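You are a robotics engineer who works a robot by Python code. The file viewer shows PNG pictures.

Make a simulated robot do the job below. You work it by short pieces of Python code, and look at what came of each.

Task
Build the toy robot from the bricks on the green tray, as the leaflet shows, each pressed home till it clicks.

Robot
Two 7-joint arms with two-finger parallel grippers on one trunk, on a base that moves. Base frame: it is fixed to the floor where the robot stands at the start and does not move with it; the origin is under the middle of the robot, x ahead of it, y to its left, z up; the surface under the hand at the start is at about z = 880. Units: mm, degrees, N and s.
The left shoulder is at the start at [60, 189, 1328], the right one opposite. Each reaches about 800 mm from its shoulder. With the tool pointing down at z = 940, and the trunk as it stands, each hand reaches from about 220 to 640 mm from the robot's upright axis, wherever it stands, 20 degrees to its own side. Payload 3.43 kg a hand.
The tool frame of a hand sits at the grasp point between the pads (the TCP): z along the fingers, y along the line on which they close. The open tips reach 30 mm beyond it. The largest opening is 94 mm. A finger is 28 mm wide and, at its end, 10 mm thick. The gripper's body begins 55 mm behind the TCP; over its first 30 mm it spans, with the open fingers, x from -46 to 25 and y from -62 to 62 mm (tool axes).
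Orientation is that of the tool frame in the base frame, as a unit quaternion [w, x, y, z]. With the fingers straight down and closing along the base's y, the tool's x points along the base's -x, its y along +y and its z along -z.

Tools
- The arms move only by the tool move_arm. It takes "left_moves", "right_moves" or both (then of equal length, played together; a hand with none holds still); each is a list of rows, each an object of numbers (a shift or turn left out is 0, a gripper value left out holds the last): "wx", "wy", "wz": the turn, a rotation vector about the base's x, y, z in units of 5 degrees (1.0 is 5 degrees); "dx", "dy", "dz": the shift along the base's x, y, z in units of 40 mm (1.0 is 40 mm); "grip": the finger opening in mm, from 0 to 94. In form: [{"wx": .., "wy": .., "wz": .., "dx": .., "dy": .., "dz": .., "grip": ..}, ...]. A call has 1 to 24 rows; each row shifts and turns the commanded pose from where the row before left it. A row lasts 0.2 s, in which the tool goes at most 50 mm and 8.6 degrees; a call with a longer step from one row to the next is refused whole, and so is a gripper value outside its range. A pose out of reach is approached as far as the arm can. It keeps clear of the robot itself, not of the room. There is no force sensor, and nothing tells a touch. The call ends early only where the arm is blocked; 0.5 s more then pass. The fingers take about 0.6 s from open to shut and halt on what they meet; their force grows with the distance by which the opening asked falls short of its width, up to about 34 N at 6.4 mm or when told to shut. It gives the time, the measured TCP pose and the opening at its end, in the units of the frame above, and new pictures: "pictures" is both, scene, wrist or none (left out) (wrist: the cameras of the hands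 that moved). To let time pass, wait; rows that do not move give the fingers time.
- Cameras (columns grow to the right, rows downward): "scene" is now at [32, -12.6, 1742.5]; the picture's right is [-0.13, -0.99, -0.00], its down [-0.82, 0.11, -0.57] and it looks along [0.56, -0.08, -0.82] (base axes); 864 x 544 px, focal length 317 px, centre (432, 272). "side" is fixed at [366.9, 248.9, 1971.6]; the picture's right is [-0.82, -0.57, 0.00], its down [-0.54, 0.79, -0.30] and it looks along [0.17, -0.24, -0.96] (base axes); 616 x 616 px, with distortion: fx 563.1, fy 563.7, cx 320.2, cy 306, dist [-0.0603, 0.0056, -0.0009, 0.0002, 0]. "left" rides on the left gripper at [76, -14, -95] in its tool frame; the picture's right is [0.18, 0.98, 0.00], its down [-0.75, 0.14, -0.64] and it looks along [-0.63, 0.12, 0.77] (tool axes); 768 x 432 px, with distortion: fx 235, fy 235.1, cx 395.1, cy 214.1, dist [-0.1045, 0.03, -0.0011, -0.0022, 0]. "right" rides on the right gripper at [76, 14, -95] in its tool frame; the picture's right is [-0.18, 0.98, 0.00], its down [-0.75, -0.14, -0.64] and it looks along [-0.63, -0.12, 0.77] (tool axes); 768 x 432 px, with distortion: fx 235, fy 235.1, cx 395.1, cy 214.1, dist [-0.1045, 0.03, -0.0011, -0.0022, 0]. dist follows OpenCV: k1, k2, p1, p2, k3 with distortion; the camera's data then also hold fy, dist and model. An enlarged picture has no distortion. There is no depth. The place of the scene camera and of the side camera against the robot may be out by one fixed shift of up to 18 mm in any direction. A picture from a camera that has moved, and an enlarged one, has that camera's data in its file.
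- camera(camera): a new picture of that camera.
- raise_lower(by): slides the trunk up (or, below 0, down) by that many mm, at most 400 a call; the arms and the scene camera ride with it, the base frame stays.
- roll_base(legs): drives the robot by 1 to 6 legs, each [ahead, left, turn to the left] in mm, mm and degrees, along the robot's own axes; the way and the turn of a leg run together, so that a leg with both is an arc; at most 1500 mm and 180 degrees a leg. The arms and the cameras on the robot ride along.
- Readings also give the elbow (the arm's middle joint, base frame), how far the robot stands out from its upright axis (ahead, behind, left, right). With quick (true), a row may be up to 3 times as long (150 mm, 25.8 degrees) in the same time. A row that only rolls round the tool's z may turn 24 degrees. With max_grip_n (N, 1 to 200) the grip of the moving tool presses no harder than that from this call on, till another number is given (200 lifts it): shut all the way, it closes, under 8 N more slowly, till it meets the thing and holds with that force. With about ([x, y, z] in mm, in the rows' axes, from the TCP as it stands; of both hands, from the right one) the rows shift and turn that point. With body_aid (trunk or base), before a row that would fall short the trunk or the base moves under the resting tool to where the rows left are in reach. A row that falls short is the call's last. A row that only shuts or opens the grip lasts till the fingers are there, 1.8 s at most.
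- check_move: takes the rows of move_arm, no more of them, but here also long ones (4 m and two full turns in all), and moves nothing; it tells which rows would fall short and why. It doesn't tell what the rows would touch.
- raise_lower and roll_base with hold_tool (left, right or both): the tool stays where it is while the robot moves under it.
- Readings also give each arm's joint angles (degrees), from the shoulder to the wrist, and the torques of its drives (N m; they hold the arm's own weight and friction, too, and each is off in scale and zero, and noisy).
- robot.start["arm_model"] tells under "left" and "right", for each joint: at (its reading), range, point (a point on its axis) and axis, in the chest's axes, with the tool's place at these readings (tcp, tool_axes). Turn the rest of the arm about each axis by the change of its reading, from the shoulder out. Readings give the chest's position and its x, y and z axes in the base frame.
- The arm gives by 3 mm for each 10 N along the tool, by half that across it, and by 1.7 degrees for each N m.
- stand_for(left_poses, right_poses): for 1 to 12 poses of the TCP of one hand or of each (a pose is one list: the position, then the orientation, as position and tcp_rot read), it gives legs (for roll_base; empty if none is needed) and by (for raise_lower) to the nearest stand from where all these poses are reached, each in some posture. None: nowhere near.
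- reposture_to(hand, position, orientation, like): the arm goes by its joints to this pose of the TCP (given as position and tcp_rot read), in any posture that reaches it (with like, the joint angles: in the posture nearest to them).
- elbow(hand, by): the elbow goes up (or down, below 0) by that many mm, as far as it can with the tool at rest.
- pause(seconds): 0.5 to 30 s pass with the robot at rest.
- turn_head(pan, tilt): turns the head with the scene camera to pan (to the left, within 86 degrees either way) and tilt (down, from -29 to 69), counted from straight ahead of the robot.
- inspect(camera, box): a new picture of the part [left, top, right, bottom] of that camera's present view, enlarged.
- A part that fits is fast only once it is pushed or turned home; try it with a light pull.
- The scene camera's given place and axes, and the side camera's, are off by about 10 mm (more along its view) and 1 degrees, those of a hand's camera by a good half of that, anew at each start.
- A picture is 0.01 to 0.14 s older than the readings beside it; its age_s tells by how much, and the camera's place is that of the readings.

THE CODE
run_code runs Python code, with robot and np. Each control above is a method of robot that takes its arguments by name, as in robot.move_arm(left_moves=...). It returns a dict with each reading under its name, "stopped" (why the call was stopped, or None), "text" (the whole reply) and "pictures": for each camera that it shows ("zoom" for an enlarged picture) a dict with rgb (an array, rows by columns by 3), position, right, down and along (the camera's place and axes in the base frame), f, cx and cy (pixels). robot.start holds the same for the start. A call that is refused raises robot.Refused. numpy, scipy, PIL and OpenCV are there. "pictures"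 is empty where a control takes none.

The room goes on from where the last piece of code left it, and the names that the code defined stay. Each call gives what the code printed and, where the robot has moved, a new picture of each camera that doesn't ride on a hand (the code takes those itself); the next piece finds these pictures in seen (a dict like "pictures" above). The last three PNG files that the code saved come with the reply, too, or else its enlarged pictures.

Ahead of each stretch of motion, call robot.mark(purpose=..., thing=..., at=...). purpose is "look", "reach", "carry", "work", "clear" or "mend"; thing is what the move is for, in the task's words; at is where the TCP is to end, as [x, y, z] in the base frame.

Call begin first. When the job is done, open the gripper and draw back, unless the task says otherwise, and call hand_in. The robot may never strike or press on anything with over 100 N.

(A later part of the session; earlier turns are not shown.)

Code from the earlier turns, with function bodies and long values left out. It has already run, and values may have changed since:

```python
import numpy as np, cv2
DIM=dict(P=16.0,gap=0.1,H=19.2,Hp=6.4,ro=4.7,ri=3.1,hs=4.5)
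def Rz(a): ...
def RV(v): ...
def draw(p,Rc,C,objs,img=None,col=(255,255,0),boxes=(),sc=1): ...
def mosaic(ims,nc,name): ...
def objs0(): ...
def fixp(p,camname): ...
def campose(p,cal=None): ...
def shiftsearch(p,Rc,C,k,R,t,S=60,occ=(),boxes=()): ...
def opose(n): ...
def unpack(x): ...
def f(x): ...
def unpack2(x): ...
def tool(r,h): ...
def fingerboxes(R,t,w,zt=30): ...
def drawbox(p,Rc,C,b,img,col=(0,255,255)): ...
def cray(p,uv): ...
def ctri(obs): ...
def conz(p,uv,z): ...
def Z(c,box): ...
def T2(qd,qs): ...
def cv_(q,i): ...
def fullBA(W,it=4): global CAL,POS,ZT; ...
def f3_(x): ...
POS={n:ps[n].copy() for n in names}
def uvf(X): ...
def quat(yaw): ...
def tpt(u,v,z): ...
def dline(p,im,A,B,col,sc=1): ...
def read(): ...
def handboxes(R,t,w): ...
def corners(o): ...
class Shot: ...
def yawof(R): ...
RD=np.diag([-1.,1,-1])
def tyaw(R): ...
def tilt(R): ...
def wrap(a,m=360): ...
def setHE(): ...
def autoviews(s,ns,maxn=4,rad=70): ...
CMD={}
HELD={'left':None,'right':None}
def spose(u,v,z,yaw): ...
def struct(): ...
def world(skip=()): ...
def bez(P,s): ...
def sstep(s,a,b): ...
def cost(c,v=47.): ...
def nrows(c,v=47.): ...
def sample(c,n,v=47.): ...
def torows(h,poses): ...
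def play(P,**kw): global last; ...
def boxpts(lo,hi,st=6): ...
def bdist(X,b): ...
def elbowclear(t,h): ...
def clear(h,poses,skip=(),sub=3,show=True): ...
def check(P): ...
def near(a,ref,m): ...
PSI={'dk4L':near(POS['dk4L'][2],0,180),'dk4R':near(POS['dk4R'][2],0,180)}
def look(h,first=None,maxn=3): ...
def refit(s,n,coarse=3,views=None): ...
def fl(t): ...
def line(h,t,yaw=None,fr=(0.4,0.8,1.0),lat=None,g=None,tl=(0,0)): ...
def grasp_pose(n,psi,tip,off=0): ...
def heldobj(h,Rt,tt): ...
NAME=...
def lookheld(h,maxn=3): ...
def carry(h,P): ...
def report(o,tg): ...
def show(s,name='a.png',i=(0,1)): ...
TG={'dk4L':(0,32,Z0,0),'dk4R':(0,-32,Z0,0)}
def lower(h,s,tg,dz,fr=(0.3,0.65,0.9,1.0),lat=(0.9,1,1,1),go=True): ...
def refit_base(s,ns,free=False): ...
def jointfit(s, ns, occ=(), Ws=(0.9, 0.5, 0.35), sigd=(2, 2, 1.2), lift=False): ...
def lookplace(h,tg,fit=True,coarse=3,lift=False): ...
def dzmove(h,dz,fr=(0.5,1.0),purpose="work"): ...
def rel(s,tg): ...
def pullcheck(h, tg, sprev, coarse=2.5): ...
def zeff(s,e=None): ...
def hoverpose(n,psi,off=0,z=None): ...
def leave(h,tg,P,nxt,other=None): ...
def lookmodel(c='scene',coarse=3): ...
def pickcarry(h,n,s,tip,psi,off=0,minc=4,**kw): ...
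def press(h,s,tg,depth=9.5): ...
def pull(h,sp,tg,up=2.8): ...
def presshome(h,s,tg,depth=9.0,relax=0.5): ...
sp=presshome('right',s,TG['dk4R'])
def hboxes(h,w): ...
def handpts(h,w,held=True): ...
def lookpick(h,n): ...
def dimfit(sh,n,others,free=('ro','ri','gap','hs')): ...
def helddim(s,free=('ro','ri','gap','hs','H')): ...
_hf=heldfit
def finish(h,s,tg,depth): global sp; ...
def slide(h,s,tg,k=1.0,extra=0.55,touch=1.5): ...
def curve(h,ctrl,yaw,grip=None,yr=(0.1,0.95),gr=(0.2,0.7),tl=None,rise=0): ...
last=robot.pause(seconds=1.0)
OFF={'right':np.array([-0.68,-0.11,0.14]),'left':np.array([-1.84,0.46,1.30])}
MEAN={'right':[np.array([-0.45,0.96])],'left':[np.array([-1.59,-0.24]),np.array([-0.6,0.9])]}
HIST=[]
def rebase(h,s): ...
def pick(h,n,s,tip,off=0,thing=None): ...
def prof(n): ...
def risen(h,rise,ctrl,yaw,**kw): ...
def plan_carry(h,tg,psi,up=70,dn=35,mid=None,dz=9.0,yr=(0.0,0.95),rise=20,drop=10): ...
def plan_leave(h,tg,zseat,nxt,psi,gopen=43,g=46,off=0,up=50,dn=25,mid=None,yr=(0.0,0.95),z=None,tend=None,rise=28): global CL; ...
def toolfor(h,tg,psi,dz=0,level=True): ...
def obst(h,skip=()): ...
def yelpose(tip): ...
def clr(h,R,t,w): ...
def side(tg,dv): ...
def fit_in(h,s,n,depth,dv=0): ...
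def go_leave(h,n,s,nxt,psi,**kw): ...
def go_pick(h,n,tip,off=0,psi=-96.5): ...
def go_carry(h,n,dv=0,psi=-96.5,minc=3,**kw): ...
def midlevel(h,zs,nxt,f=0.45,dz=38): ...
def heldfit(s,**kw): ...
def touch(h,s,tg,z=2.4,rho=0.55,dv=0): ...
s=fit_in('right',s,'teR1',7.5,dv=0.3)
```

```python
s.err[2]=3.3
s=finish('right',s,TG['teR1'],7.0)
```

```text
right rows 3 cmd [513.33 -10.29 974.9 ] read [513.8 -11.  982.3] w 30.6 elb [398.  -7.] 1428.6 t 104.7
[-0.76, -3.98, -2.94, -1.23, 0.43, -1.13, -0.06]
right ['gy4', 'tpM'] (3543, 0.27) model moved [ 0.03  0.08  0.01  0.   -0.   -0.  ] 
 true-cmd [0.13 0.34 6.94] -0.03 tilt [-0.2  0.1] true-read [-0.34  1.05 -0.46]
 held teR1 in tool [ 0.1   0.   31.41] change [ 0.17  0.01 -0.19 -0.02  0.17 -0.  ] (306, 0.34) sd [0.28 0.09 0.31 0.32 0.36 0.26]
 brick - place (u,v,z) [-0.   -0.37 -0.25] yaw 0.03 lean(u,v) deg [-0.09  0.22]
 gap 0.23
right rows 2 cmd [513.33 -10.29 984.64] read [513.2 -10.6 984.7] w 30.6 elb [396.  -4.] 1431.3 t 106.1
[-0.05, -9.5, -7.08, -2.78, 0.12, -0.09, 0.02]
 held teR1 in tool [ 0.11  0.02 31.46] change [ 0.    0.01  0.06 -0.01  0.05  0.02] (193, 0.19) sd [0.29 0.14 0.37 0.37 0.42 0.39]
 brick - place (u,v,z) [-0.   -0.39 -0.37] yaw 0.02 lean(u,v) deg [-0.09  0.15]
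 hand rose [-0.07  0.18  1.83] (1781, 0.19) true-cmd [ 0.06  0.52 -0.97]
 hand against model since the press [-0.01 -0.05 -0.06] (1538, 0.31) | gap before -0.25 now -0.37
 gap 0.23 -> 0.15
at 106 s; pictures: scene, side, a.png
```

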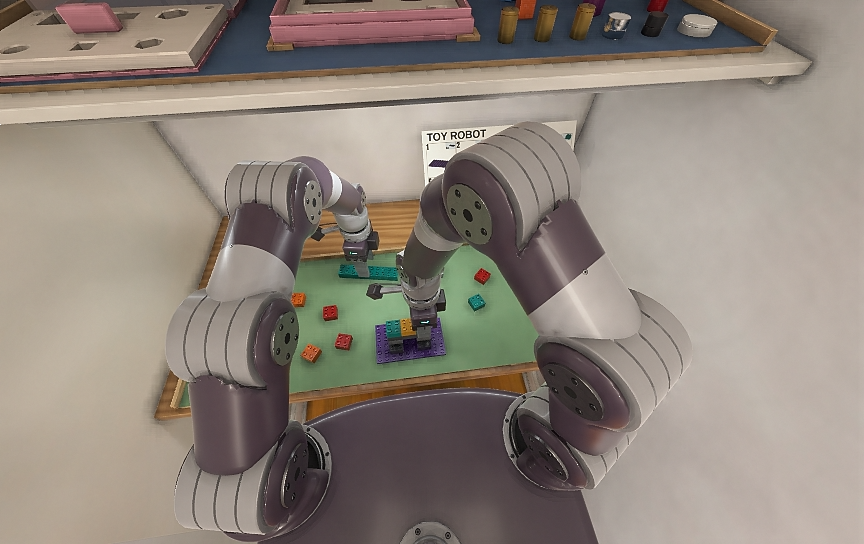

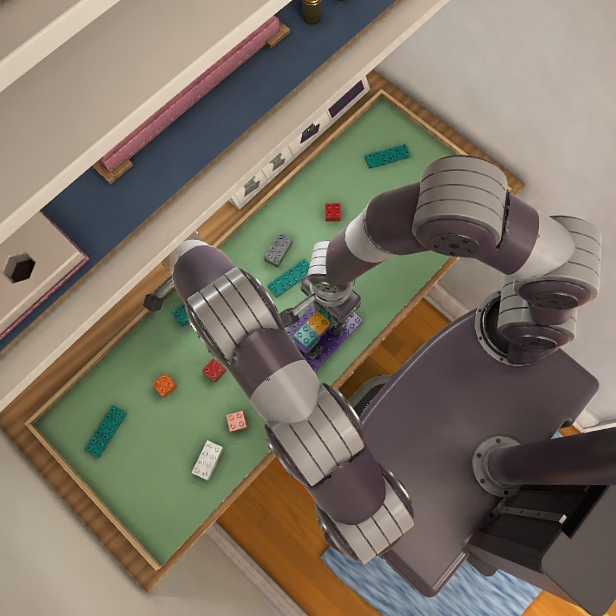

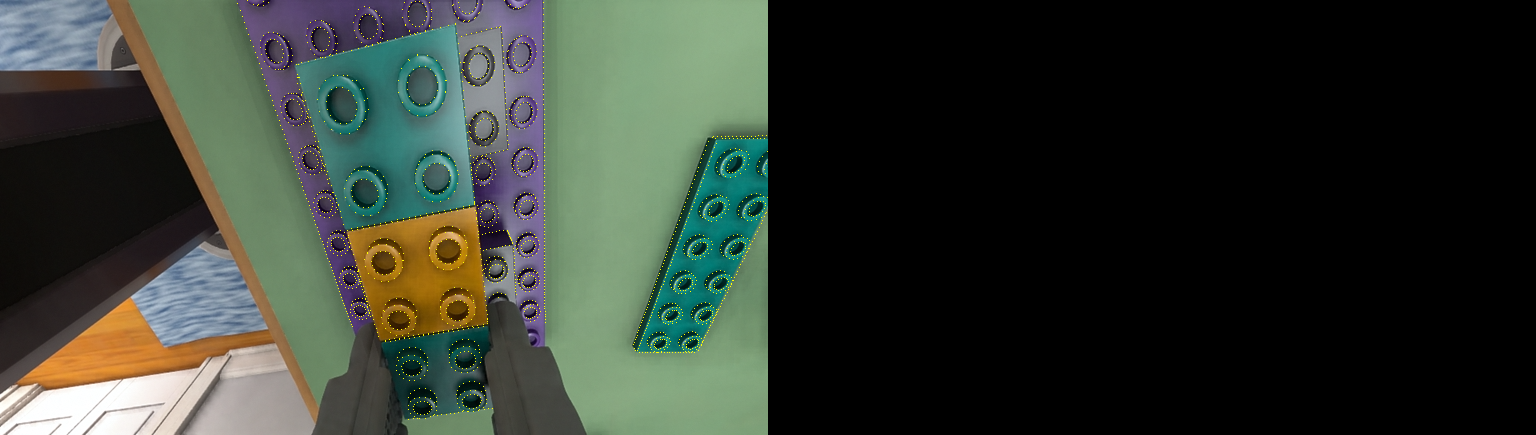

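```python
go_leave('right','teR1',s,'redR',-54,up=42,dn=22,rise=30,mid=midlevel('right',s.zs,'redR',0.4))
sC=lookmodel()
s=go_pick('left','te10',5.5)
s=go_carry('left','te10',up=100,dn=25,mid=[[600,45,1035]])
```

```text
right 12 rows; clearance [('teR1', (5.4, 0)), ('dk6', (5.5, 0)), ('yel', (6.1, 0)), ('redR', (14.7, 11)), ('gyR', (19.3, 0))] elbow 30
right rows 2 cmd [513.33 -10.29 981.84] read [514.4  -8.5 981.5] w 42.9 elb [395.  -7.] 1428.9 t 106.7
right rows 12 cmd [ 641.27 -207.98  952.79] read [ 640.  -209.2  953.3] w 47.0 elb [ 493. -104.] 1373.1 t 110.1
scene ['gy4', 'teR2', 'tpM', 'or2', 'redL2', 'redL1'] (8135, 0.23) model moved [-0.    0.54 -0.04  0.   -0.    0.  ]
left ['te10', 'base'] (2578, 0.35) e [-0.01  0.05 -0.01 -2.28  1.21  0.11] 
  true-cmd [0.36 2.24 0.78] -0.18 tilt [-0.2   0.08] | true-read [-0.2   0.   -0.53] -0.11 tiltread [-0.25 -0.04]
  te10 shift [ 0.02 -0.    0.01] (1032, 0.32)
left 3 rows; clearance [('te10', (6.9, 1)), ('rimF', (27.1, 2)), ('redL1', (84.6, 2)), ('tpM', (91.6, 2)), ('gy4', (109.0, 2))] elbow 35
left rows 5 cmd [734.46  85.55 922.29] read [734.7  84.1 922.1] w 30.2 elb [523. 227.] 1321.6 t 112.0
left [] None true-cmd [ 2.39 -1.14 -0.59] -0.25 tilt [0.01 0.17]
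 held te10 in tool [ 1.25 -0.14 34.83] change [ 1.18 -0.15 -0.67 -0.01  0.01 -0.11] (938, 0.29) sd [0.09 0.1  0.15 0.33 0.15 0.07]
 brick at [737.03  85.65 886.87] -109.28458793637567 tilt [0.12 0.12]
left 12 rows; clearance [('yel', (5.1, 11)), ('teR1', (5.1, 11)), ('teL', (5.2, 11)), ('dk6', (24.3, 11)), ('rimF', (34.3, 0))] elbow 31
left rows 12 cmd [ 518.12   23.2  1013.71] read [ 516.9   23.9 1014.7] w 30.3 elb [377. 188.] 1441.1 t 114.7
left ['gy4', 'tpM'] (4776, 0.26) model moved [-0.05  0.07 -0.06  0.    0.    0.  ] 
 true-cmd [-1.08 -0.36  0.06] -0.06 tilt [ 0.04 -0.1 ] true-read [ 0.14 -1.05 -0.93]
 held te10 in tool [ 1.15 -0.12 34.89] change [-0.1   0.03  0.06  0.04 -0.05 -0.06] (1676, 0.29) sd [0.06 0.07 0.1  0.27 0.12 0.05]
 brick - place (u,v,z) [-0.58  1.21  9.  ] yaw 0.07 lean(u,v) deg [-0.07 -0.13]
at 115 s; pictures: scene, side, a.png
```

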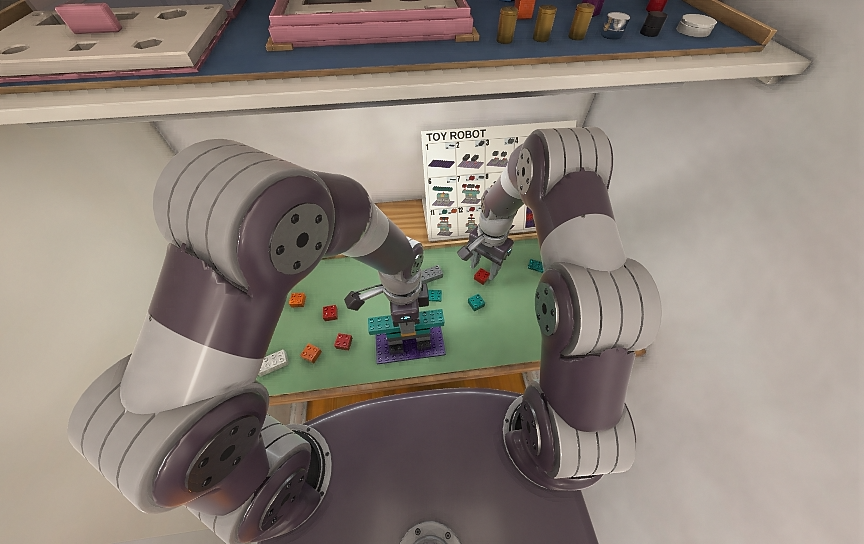

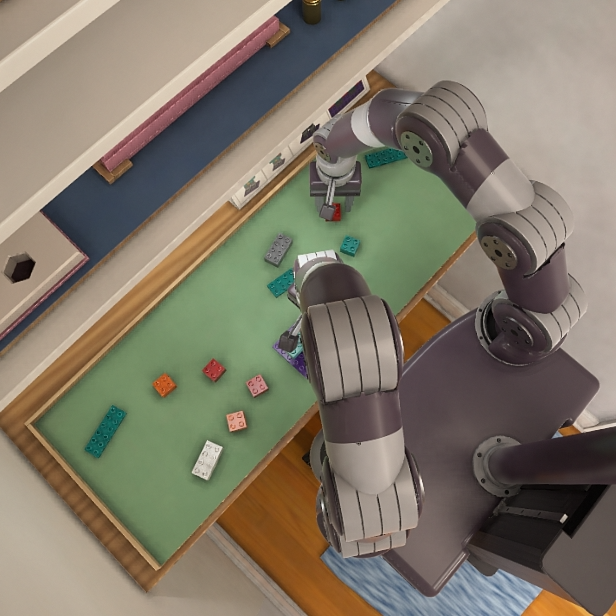

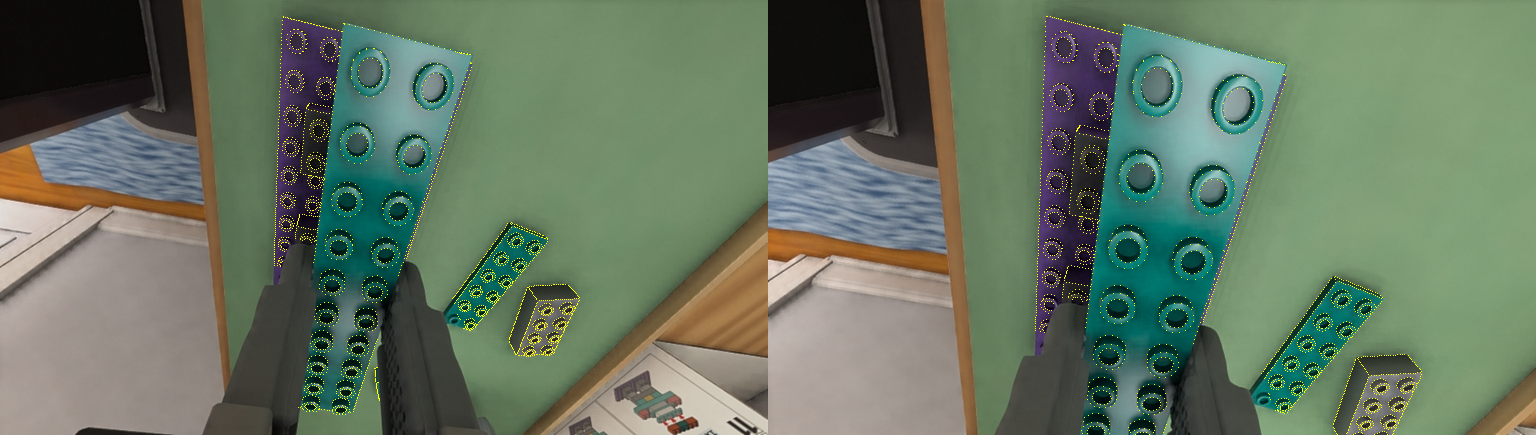

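```python
s=fit_in('left',s,'te10',10.5)
```

```text
left rows 4 cmd [ 517.24   22.24 1007.17] read [ 518.1   21.1 1009.3] w 30.3 elb [380. 185.] 1442.1 t 115.8
[0.4, -8.25, -6.99, -3.04, -0.28, -0.04, 0.02]
left ['gy4', 'tpM'] (4837, 0.26) model moved [ 0.01 -0.26  0.14  0.    0.    0.  ] 
 true-cmd [ 0.14 -0.83  1.41] 0.09 tilt [-0.1 -0.2] true-read [-0.72  0.31 -0.72]
 held te10 in tool [ 1.15 -0.13 34.89] change [ 0.   -0.   -0.01  0.   -0.01  0.  ] (1702, 0.31) sd [0.06 0.07 0.1  0.28 0.12 0.06]
 brick - place (u,v,z) [-0.04  0.01  3.81] yaw -0.04 lean(u,v) deg [-0.17  0.  ]
 seated True abs error hover [-1.77  1.42] touch [-1.63  0.58]
left rows 3 cmd [517.31  21.83 994.27] read [ 517.    20.9 1008.8] w 30.3 elb [382. 185.] 1439.5 t 116.8
[-1.22, 0.67, 0.56, 0.87, 0.05, -0.51, 0.03]
left ['gy4', 'tpM'] (4832, 0.26) model moved [ 0.03 -0.   -0.04 -0.    0.    0.  ] 
 true-cmd [-0.19 -0.46 13.01] 0.08 tilt [-0.09 -0.64] true-read [ 0.11  0.47 -1.53]
 held te10 in tool [ 1.18 -0.12 34.88] change [ 0.02  0.   -0.   -0.02  0.02  0.01] (1703, 0.31) sd [0.06 0.07 0.1  0.28 0.12 0.06]
 brick - place (u,v,z) [-0.05  0.    2.51] yaw -0.01 lean(u,v) deg [-0.63 -0.08]
 gap 2.5
at 117 s; pictures: scene, side, a.png
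```

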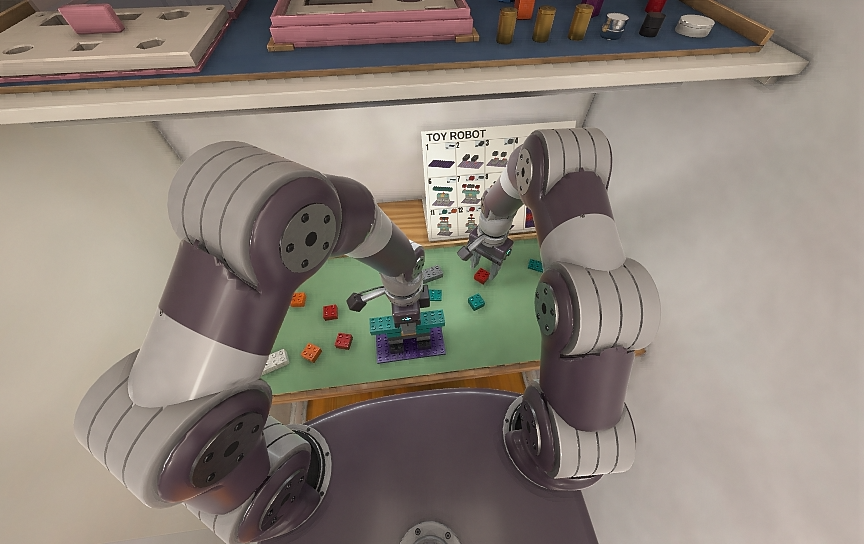

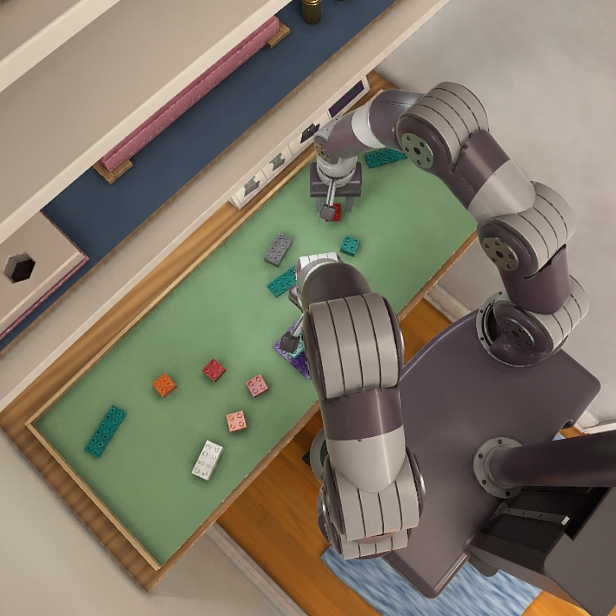

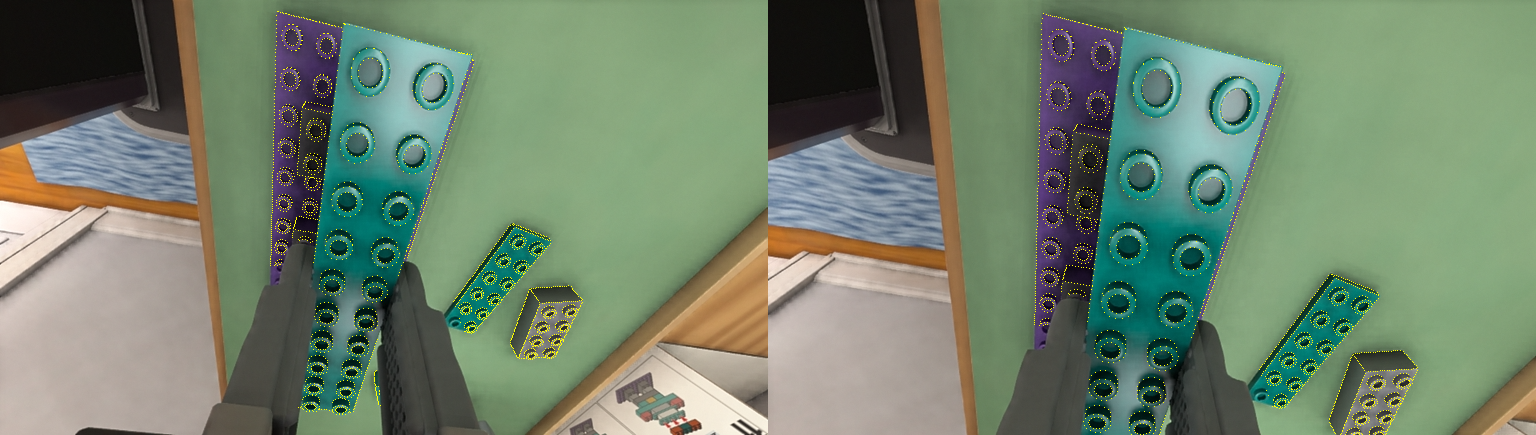

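```python
def pressmore(h,s,tg,dz,lev=0.6):
    R0,t0=CMD[h]; tl=tilt(R0)-lev*tilt(s.o[1]@RD); R1=RV([*tl,0])@Rz(tyaw(R0))@RD; tr=HELD[h][2]
    t=t0+R0@tr-R1@tr-[0,0,dz]
    robot.mark(purpose="work",thing=NAME[HELD[h][0]],at=fl(t)); play({h:line(h,t,fr=(0.5,1.0),tl=tl)}); print(last[h+'_joint torques'])
    s=lookplace(h,tg); s.ze=zeff(s); print(' gap',round(s.ze,2)); return s
def check_fast(h,sp,tg):
    s=pull(h,sp,tg); s.fast=abs(s.ze-sp.ze)<0.5; show(s,i=(0,)); return s
sp=pressmore('left',sp,TG['te10'],3.0)
if abs(sp.err[2])<0.5: s=check_fast('left',sp,TG['te10'])
else: show(sp)
```

```text
left rows 2 cmd [517.54  21.83 991.27] read [ 517.2   21.4 1006. ] w 30.3 elb [386. 184.] 1434.1 t 117.5
[-1.05, 1.48, 0.67, 0.55, 0.34, -0.99, -0.01]
left ['gy4', 'tpM'] (4857, 0.26) model moved [-0.04 -0.    0.04  0.    0.    0.  ] 
 true-cmd [ 0.   -0.52 13.58] 0.1 tilt [-0.1   0.17] true-read [ 0.34 -0.1  -1.16]
 held te10 in tool [ 1.15 -0.13 34.91] change [-0.01 -0.    0.03  0.02 -0.06  0.  ] (1695, 0.31) sd [0.06 0.07 0.1  0.28 0.12 0.06]
 brick - place (u,v,z) [-0.08 -0.1   0.06] yaw -0.04 lean(u,v) deg [0.19 0.1 ]
 gap 0.16
left rows 2 cmd [ 517.54   21.83 1007.64] read [ 516.    21.1 1009.7] w 30.3 elb [382. 185.] 1439.4 t 118.4
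[-0.45, -10.03, -8.44, -3.54, -0.04, -0.08, 0.04]
 held te10 in tool [ 1.17 -0.17 34.92] change [ 0.03 -0.03  0.01  0.05 -0.01  0.01] (933, 0.31) sd [0.09 0.1  0.15 0.33 0.15 0.08]
 brick - place (u,v,z) [-0.09 -0.12  0.16] yaw -0.05 lean(u,v) deg [0.26 0.06]
 hand rose [-1.07 -0.39  3.26] (2210, 0.25) true-cmd [-1.07 -0.91  0.46]
 hand against model since the press [ 0.03 -0.08  0.11] (840, 0.26) | gap before 0.06 now 0.16
 gap 0.16 -> 0.29
at 118 s; pictures: scene, side, a.png
```

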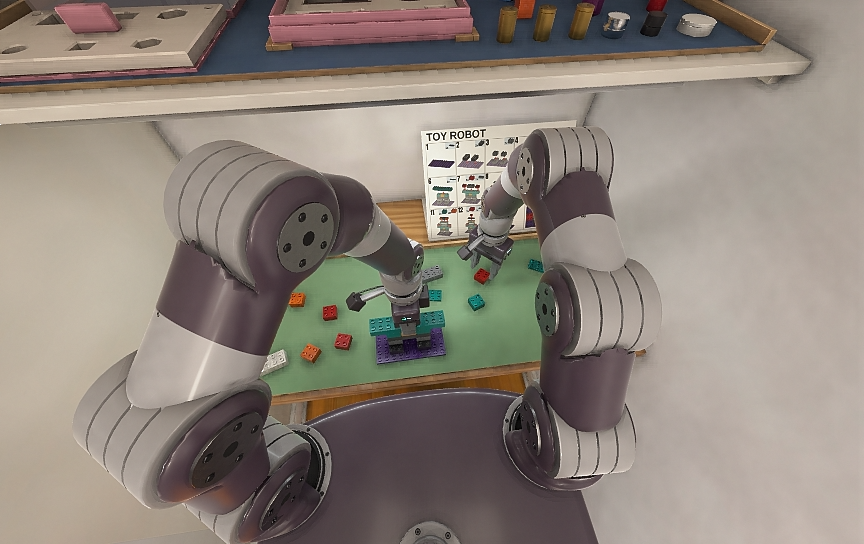

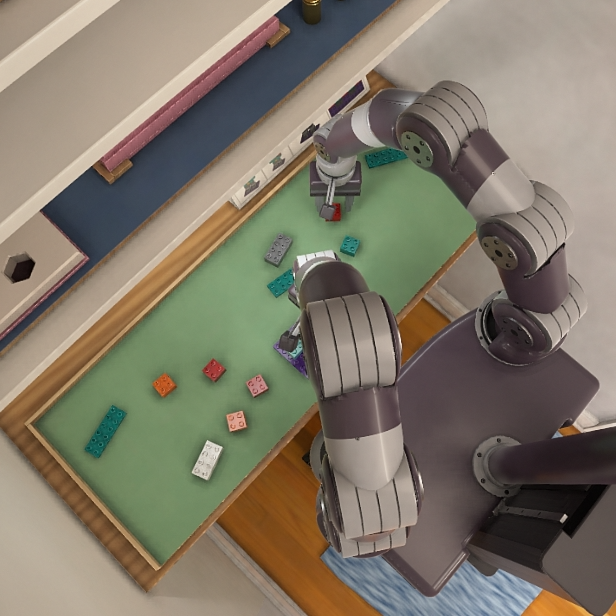

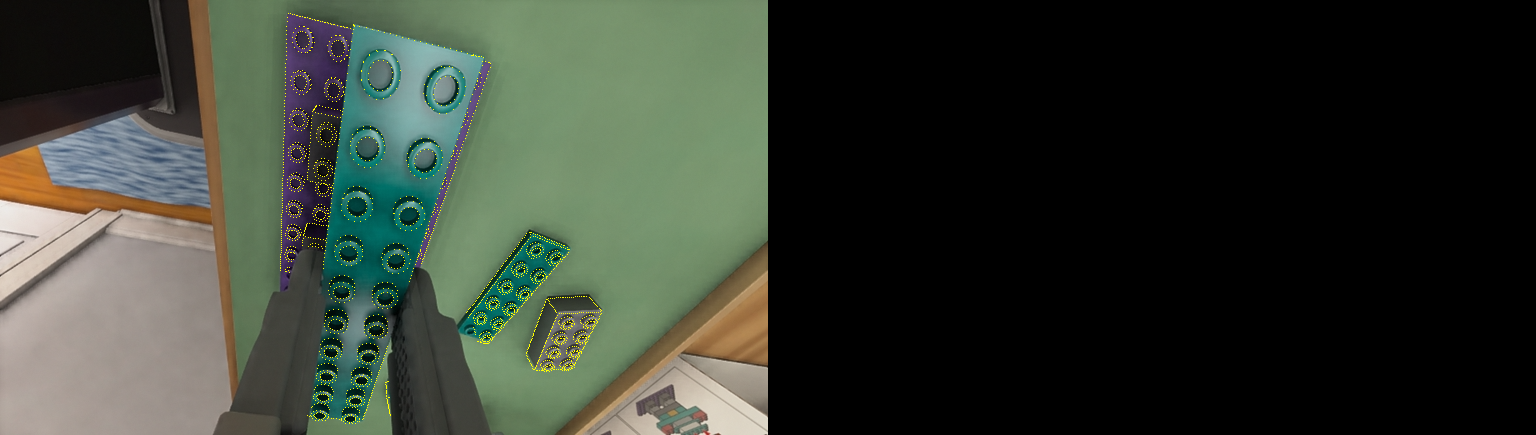

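```python
go_leave('left','te10',s,'redL1',-95,up=45,dn=40,rise=30,mid=midlevel('left',s.zs,'redL1',0.75,42))
sC=lookmodel()
s=go_pick('right','redR',4.0)
s=go_carry('right','redR',up=120,dn=30)
```

```text
left 11 rows; clearance [('te10', (5.3, 0)), ('yel', (6.1, 0)), ('teR1', (6.3, 0)), ('teL', (6.9, 0)), ('redL1', (14.7, 10))] elbow 46
left rows 2 cmd [ 517.54   21.83 1004.84] read [ 517.4   21.  1007.2] w 43.3 elb [384. 183.] 1437.1 t 119.0
left rows 11 cmd [637.19 197.76 952.79] read [636.2 196.3 955.2] w 45.0 elb [463. 282.] 1398.0 t 121.8
scene ['gy4', 'teR2', 'tpM', 'or2', 'redL2'] (8211, 0.23) model moved [-1.08  0.19 -0.04  0.   -0.    0.  ]
right ['redR', 'teR2'] (550, 0.41) e [ 0.15  0.02  0.08 -1.04  0.56  0.28] 
  true-cmd [-0.42 -0.12  0.37] -0.23 tilt [0.01 0.26] | true-read [-0.65 -0.81 -1.04] 0.02 tiltread [0.1 0.2]
  redR shift [ 0.   -0.01  0.11] (265, 0.34)
right 3 rows; clearance [('redR', (6.9, 1)), ('teR2', (42.0, 1)), ('gy4', (65.8, 2)), ('rimF', (80.0, 2)), ('tpM', (90.1, 2))] elbow 26
right rows 5 cmd [ 641.27 -207.99  920.79] read [ 642.1 -207.2  921.7] w 30.9 elb [ 505. -106.] 1349.4 t 123.7
right ['teR2'] (262, 0.47) true-cmd [-0.01  0.13 -0.77] 0.08 tilt [0.04 0.19]
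 held redR in tool [-0.46 -0.02 33.63] change [-0.41 -0.07 -0.37  0.07  0.01  0.16] (227, 0.38) sd [0.17 0.08 0.24 0.29 0.24 0.24]
 brick at [ 641.4  -208.21  886.39] -143.81153222703918 tilt [0.   0.12]
right 13 rows; clearance [('te10', (5.1, 12)), ('teR1', (24.4, 12)), ('teR2', (40.4, 2)), ('yel', (41.2, 12)), ('dk6', (43.6, 12))] elbow 26
right rows 13 cmd [ 507.16  -41.4  1031.71] read [ 507.5  -40.8 1032.1] w 30.9 elb [363. -40.] 1456.5 t 127.4
right ['gy4', 'tpM'] (3153, 0.29) model moved [-0.13  0.02  0.01  0.   -0.   -0.  ] 
 true-cmd [ 0.32  1.26 -0.58] 0.42 tilt [-0.11 -0.05] true-read [-0.03  0.66 -0.98]
 held redR in tool [-0.2   0.04 33.32] change [ 0.26  0.06 -0.31 -0.01 -0.    0.02] (356, 0.36) sd [0.17 0.08 0.23 0.3  0.26 0.25]
 brick - place (u,v,z) [-0.63  0.3   8.72] yaw 0.38 lean(u,v) deg [-0.12  0.18]
at 127 s; pictures: scene, side, a.png
```

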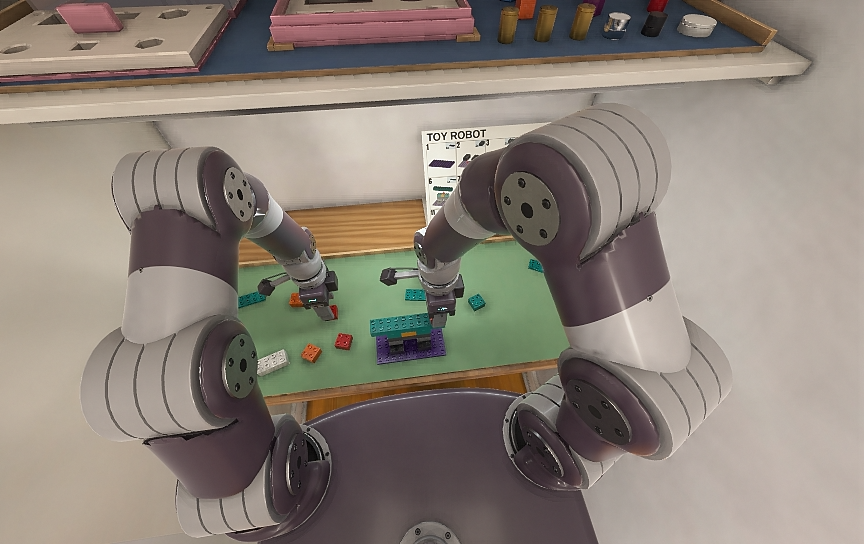

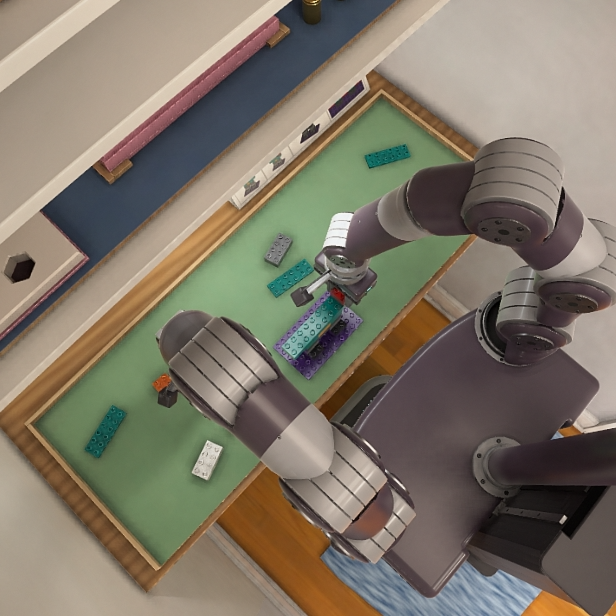

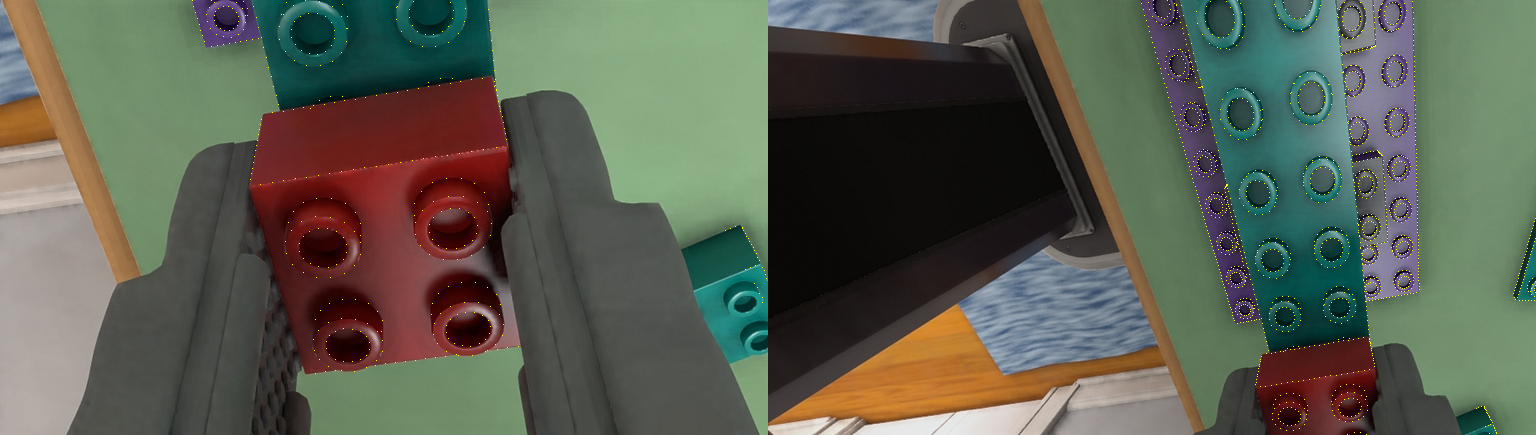

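```python
def pull(h,sp,tg,up=2.3):
    zs=sp.tool()[1][2]; dzmove(h,zs+up-CMD[h][1][2],fr=(0.6,1.0))
    s=pullcheck(h,tg,sp); s.ze=zeff(s); s.zs=zs; print(' gap',round(sp.ze,2),'->',round(s.ze,2)); return s
s=fit_in('right',s,'redR',4.5)
```

```text
right rows 4 cmd [ 507.71  -40.47 1024.8 ] read [ 508.   -40.3 1027.3] w 30.9 elb [367. -36.] 1457.7 t 128.3
[0.14, -6.86, -5.81, -2.12, -0.08, 0.15, 0.03]
right ['gy4', 'tpM'] (2988, 0.29) model moved [ 0.05 -0.37 -0.2   0.   -0.   -0.  ] 
 true-cmd [ 0.21 -0.49  1.14] -0.22 tilt [-0.03 -0.08] true-read [-0.08 -0.66 -1.35]
 held redR in tool [-0.13  0.05 33.23] change [ 0.06  0.01 -0.09 -0.02  0.02 -0.02] (364, 0.36) sd [0.16 0.08 0.23 0.3  0.25 0.25]
 brick - place (u,v,z) [0.07 0.02 3.64] yaw 0.08 lean(u,v) deg [-0.15  0.08]
 seated True abs error hover [-1.83  0.67] touch [-1.61  0.19]
right rows 3 cmd [ 507.81  -40.71 1017.81] read [ 507.4  -41.5 1024.9] w 30.9 elb [370. -34.] 1456.8 t 129.3
[0.06, -4.6, -4.28, -1.74, -0.12, -0.32, 0.0]
right ['gy4', 'tpM'] (3018, 0.29) model moved [ 0.06  0.03 -0.03 -0.    0.    0.  ] 
 true-cmd [ 0.17 -0.33  4.66] -0.18 tilt [ 0.07 -0.12] true-read [ 0.59  0.45 -2.43]
 held redR in tool [-0.28  0.02 33.34] change [-0.12 -0.03  0.1   0.01 -0.2   0.02] (383, 0.37) sd [0.16 0.08 0.23 0.3  0.26 0.25]
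 brick - place (u,v,z) [ 0.11 -0.19  0.05] yaw 0.12 lean(u,v) deg [-0.16  0.17]
 gap 0.29
right rows 2 cmd [ 507.81  -40.71 1024.77] read [ 506.6  -41.2 1024.9] w 30.9 elb [368. -39.] 1454.5 t 130.0
[-0.63, -8.57, -7.18, -3.41, 0.05, -0.07, 0.04]
 held redR in tool [-0.32  0.03 33.42] change [-0.03  0.01  0.08  0.02 -0.01 -0.04] (226, 0.23) sd [0.26 0.13 0.35 0.36 0.41 0.38]
 brick - place (u,v,z) [ 0.06 -0.13  0.24] yaw 0.09 lean(u,v) deg [-0.2   0.04]
 hand rose [-0.28 -0.81  1.96] (1170, 0.17) true-cmd [-0.11 -1.15 -0.34]
 hand against model since the press [-0.09  0.02  0.27] (1452, 0.35) | gap before 0.05 now 0.24
 gap 0.29 -> 0.41
at 130 s; pictures: scene, side, a.png
```

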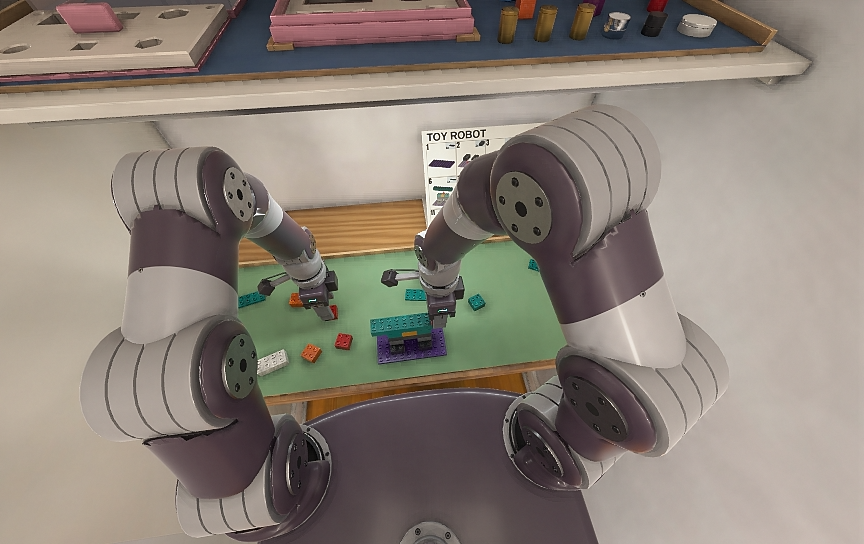

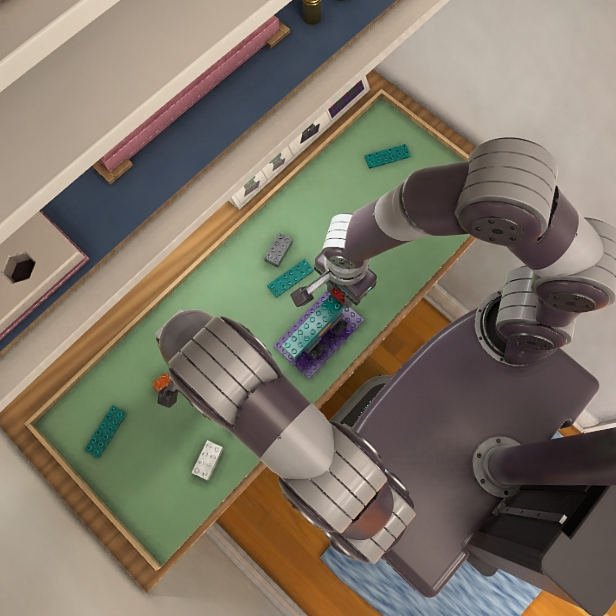

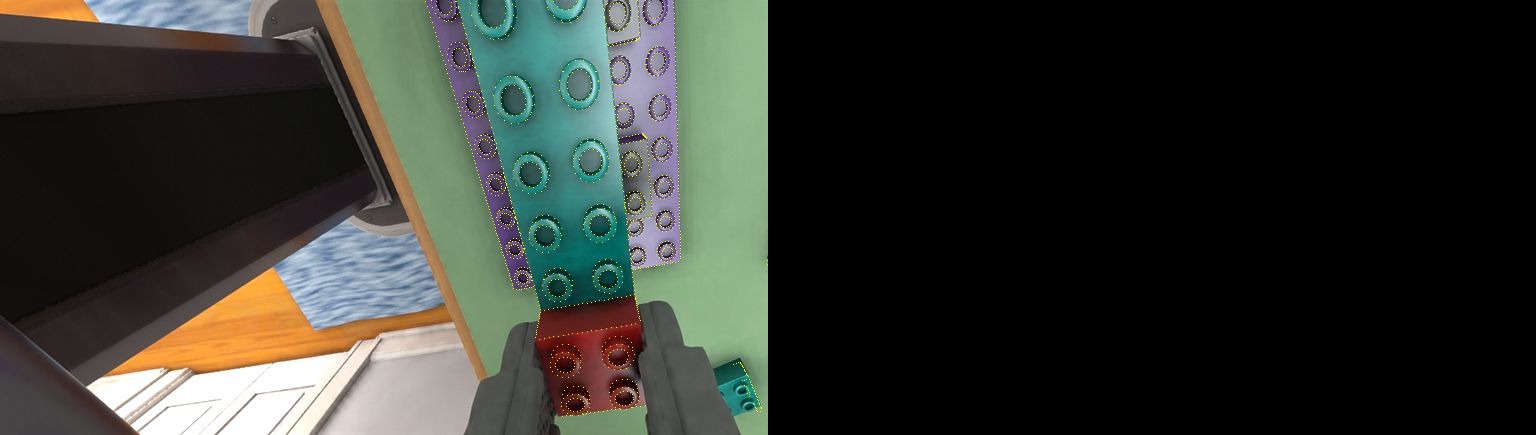

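```python
go_leave('right','redR',s,'gy4',-83,up=42,dn=30,rise=30,mid=midlevel('right',s.zs,'gy4',0.5,25))
sC=lookmodel()
s=go_pick('left','redL1',4.0)
s=go_carry('left','redL1',up=125,dn=28)
```

```text
right 10 rows; clearance [('redR', (4.7, 4)), ('te10', (5.4, 0)), ('gy4', (14.7, 9)), ('teR1', (21.4, 0)), ('tpM', (27.7, 9))] elbow 34
right rows 2 cmd [ 507.81  -40.71 1022.47] read [ 509.5  -41.6 1024.4] w 42.9 elb [372. -36.] 1456.2 t 130.9
right rows 10 cmd [683.61 -73.79 952.79] read [683.8 -73.4 954.4] w 45.9 elb [499. -29.] 1351.8 t 133.5
scene ['tpM', 'or2', 'teR2', 'redL2'] (8763, 0.26) model moved [ 0.77 -0.98  0.08  0.    0.    0.  ]
left ['redL1', 'or2', 'or1', 'redL2'] (1357, 0.31) e [ 0.14  0.08  0.17 -2.17  0.15  0.01] 
  true-cmd [-0.83 -0.89  0.8 ] 0.01 tilt [-0.31  0.07] | true-read [-0.25 -1.13 -1.41] -0.18 tiltread [-0.25 -0.07]
  redL1 shift [ 0.01  0.01 -0.  ] (543, 0.36)
left 3 rows; clearance [('redL1', (6.9, 1)), ('redL2', (23.8, 2)), ('or2', (48.8, 2)), ('or1', (53.4, 2)), ('te10', (81.9, 1))] elbow 29
left rows 5 cmd [637.19 197.77 920.79] read [637. 200. 922.] w 30.8 elb [479. 286.] 1372.3 t 135.6
left ['or2', 'or1', 'redL2'] (807, 0.32) true-cmd [ 0.41  1.69 -0.57] 0.02 tilt [0.12 0.19]
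 held redL1 in tool [-1.66 -0.07 32.73] change [-1.71 -0.08 -1.27  0.02 -0.27 -0.01] (398, 0.3) sd [0.21 0.09 0.25 0.32 0.26 0.26]
 brick at [637.28 197.88 887.49] 175.2156898021717 tilt [0.01 0.2 ]
left 11 rows; clearance [('te10', (5.1, 10)), ('teL', (24.4, 10)), ('redL2', (30.8, 0)), ('yel', (40.4, 10)), ('dk6', (43.6, 10))] elbow 31
left rows 11 cmd [ 524.61   86.85 1030.81] read [ 524.5   87.5 1029.3] w 30.8 elb [364. 228.] 1459.6 t 138.0
left ['gy4', 'teR2', 'redL2'] (3292, 0.29) model moved [-0.02  0.03 -0.    0.   -0.   -0.  ] 
 true-cmd [ 1.19  0.43 -1.8 ] -0.14 tilt [0.25 0.17] true-read [ 1.3  -0.22 -0.29]
 held redL1 in tool [-1.42 -0.11 32.44] change [ 0.24 -0.05 -0.29 -0.02 -0.05  0.03] (410, 0.3) sd [0.2  0.09 0.24 0.32 0.26 0.25]
 brick - place (u,v,z) [-0.33  1.14  7.49] yaw -0.17 lean(u,v) deg [ 0.19 -0.06]
at 138 s; pictures: scene, side, a.png
```

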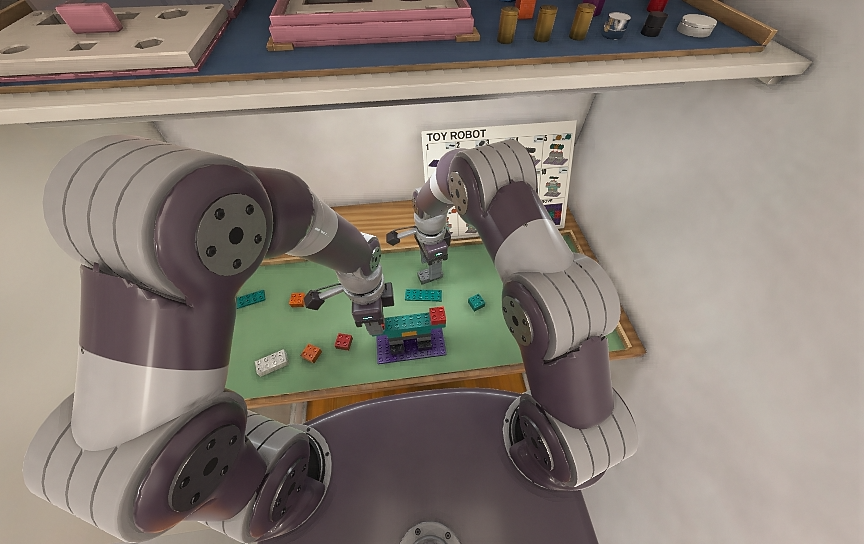

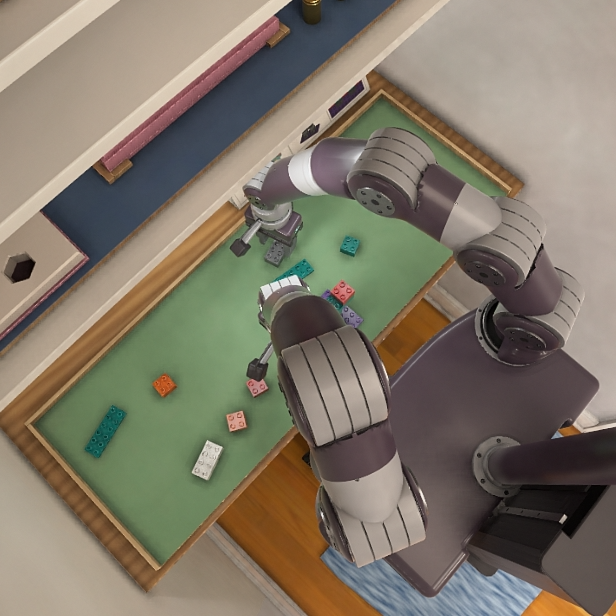

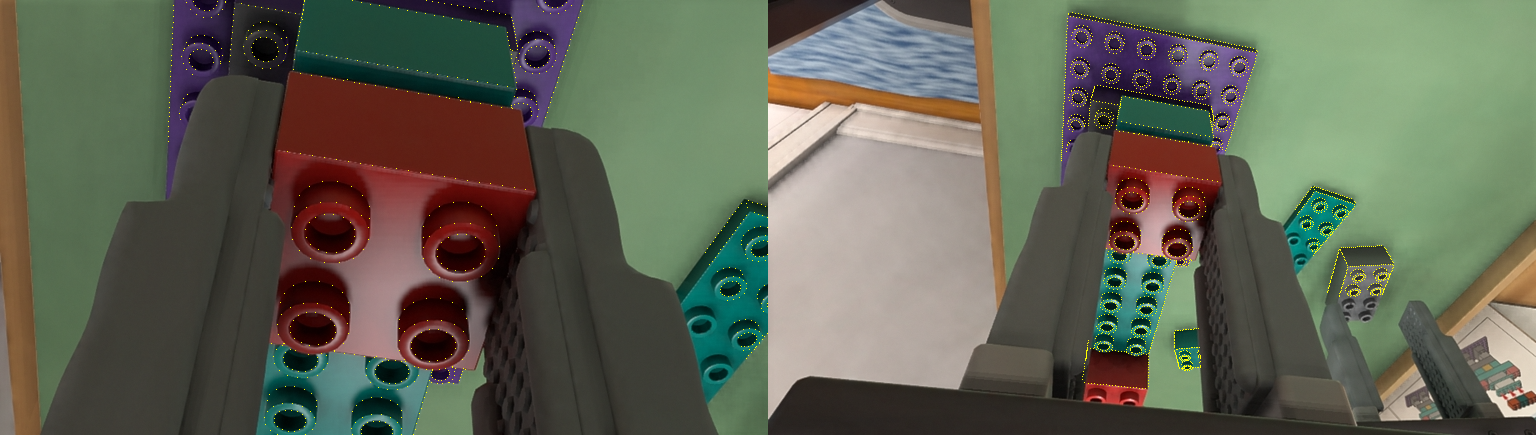

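```python
def isseated(s):
    ze=zeff(s); s.seated=(abs(s.err[0])<0.45 and abs(s.err[1])<0.7 and min(ze,s.err[2])<3.85 and max(ze,s.err[2])<4.15); print(' seated',s.seated,round(ze,2)); return s.seated
def fit_in(h,s,n,depth,dv=0):
    s=touch(h,s,TG[n],dv=dv)
    if not isseated(s) and 3.5<s.err[2]<5.0 and 0.4<np.abs(s.err[:2]).max()<2.5: s=slide(h,s,TG[n]); isseated(s)
    if s.seated: s.err[2]=np.clip(s.err[2],3.2,3.8); return finish(h,s,TG[n],depth)
    show(s); s.fast=False; return s
s=fit_in('left',s,'redL1',4.5,dv=0.3)
```

```text
left rows 4 cmd [ 525.93   86.79 1023.92] read [ 524.7   87.9 1026.1] w 30.8 elb [366. 224.] 1459.3 t 139.1
[0.2, -8.38, -6.67, -2.36, -0.15, 0.12, -0.02]
left ['gy4', 'teR2', 'redL2'] (3230, 0.32) model moved [ 0.09  0.41  0.25  0.   -0.   -0.  ] 
 true-cmd [-0.44  0.36  1.23] -0.1 tilt [ 0.09 -0.31] true-read [ 0.79 -0.75 -0.95]
 held redL1 in tool [-1.38 -0.13 32.36] change [ 0.05 -0.01 -0.07  0.01 -0.04  0.  ] (410, 0.26) sd [0.2  0.09 0.23 0.31 0.25 0.25]
 brick - place (u,v,z) [-0.1   0.54  3.7 ] yaw -0.39 lean(u,v) deg [-0.31  0.07]
 seated False abs error hover [-1.42  0.96] touch [-1.86  1.31]
 seated True 3.05
left rows 3 cmd [ 525.71   86.97 1016.94] read [ 525.2   87.  1022.3] w 30.8 elb [368. 221.] 1453.8 t 139.8
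[-0.3, -4.69, -4.1, -0.82, 0.15, 0.04, -0.07]
left ['gy4', 'teR2', 'redL2'] (3228, 0.3) model moved [-0.07 -0.02 -0.02  0.   -0.   -0.  ] 
 true-cmd [-0.4  -0.14  4.7 ] -0.05 tilt [ 0.11 -0.4 ] true-read [ 0.12 -0.17 -0.66]
 held redL1 in tool [-1.5  -0.11 32.45] change [-0.1   0.02  0.08  0.01 -0.14  0.02] (409, 0.31) sd [0.21 0.09 0.24 0.31 0.27 0.25]
 brick - place (u,v,z) [-0.12  0.13  0.11] yaw -0.34 lean(u,v) deg [-0.39  0.17]
 gap -0.06
left rows 2 cmd [ 525.71   86.97 1023.94] read [ 525.6   88.4 1027. ] w 30.8 elb [367. 226.] 1458.2 t 140.7
[-0.4, -8.55, -8.1, -3.77, 0.01, -0.08, 0.05]
 held redL1 in tool [-1.54 -0.09 32.44] change [-0.03  0.02 -0.01  0.01 -0.06 -0.02] (205, 0.22) sd [0.29 0.14 0.34 0.37 0.4  0.38]
 brick - place (u,v,z) [ 0.04 -0.07  0.21] yaw -0.19 lean(u,v) deg [0.1  0.88]
 hand rose [-0.07  1.41  3.02] (1101, 0.33) true-cmd [-0.46  1.27  0.72]
 hand against model since the press [0.43 0.15 0.07] (1428, 0.25) | gap before 0.11 now 0.21
 gap -0.06 -> 0.29
at 141 s; pictures: scene, side, a.png
```

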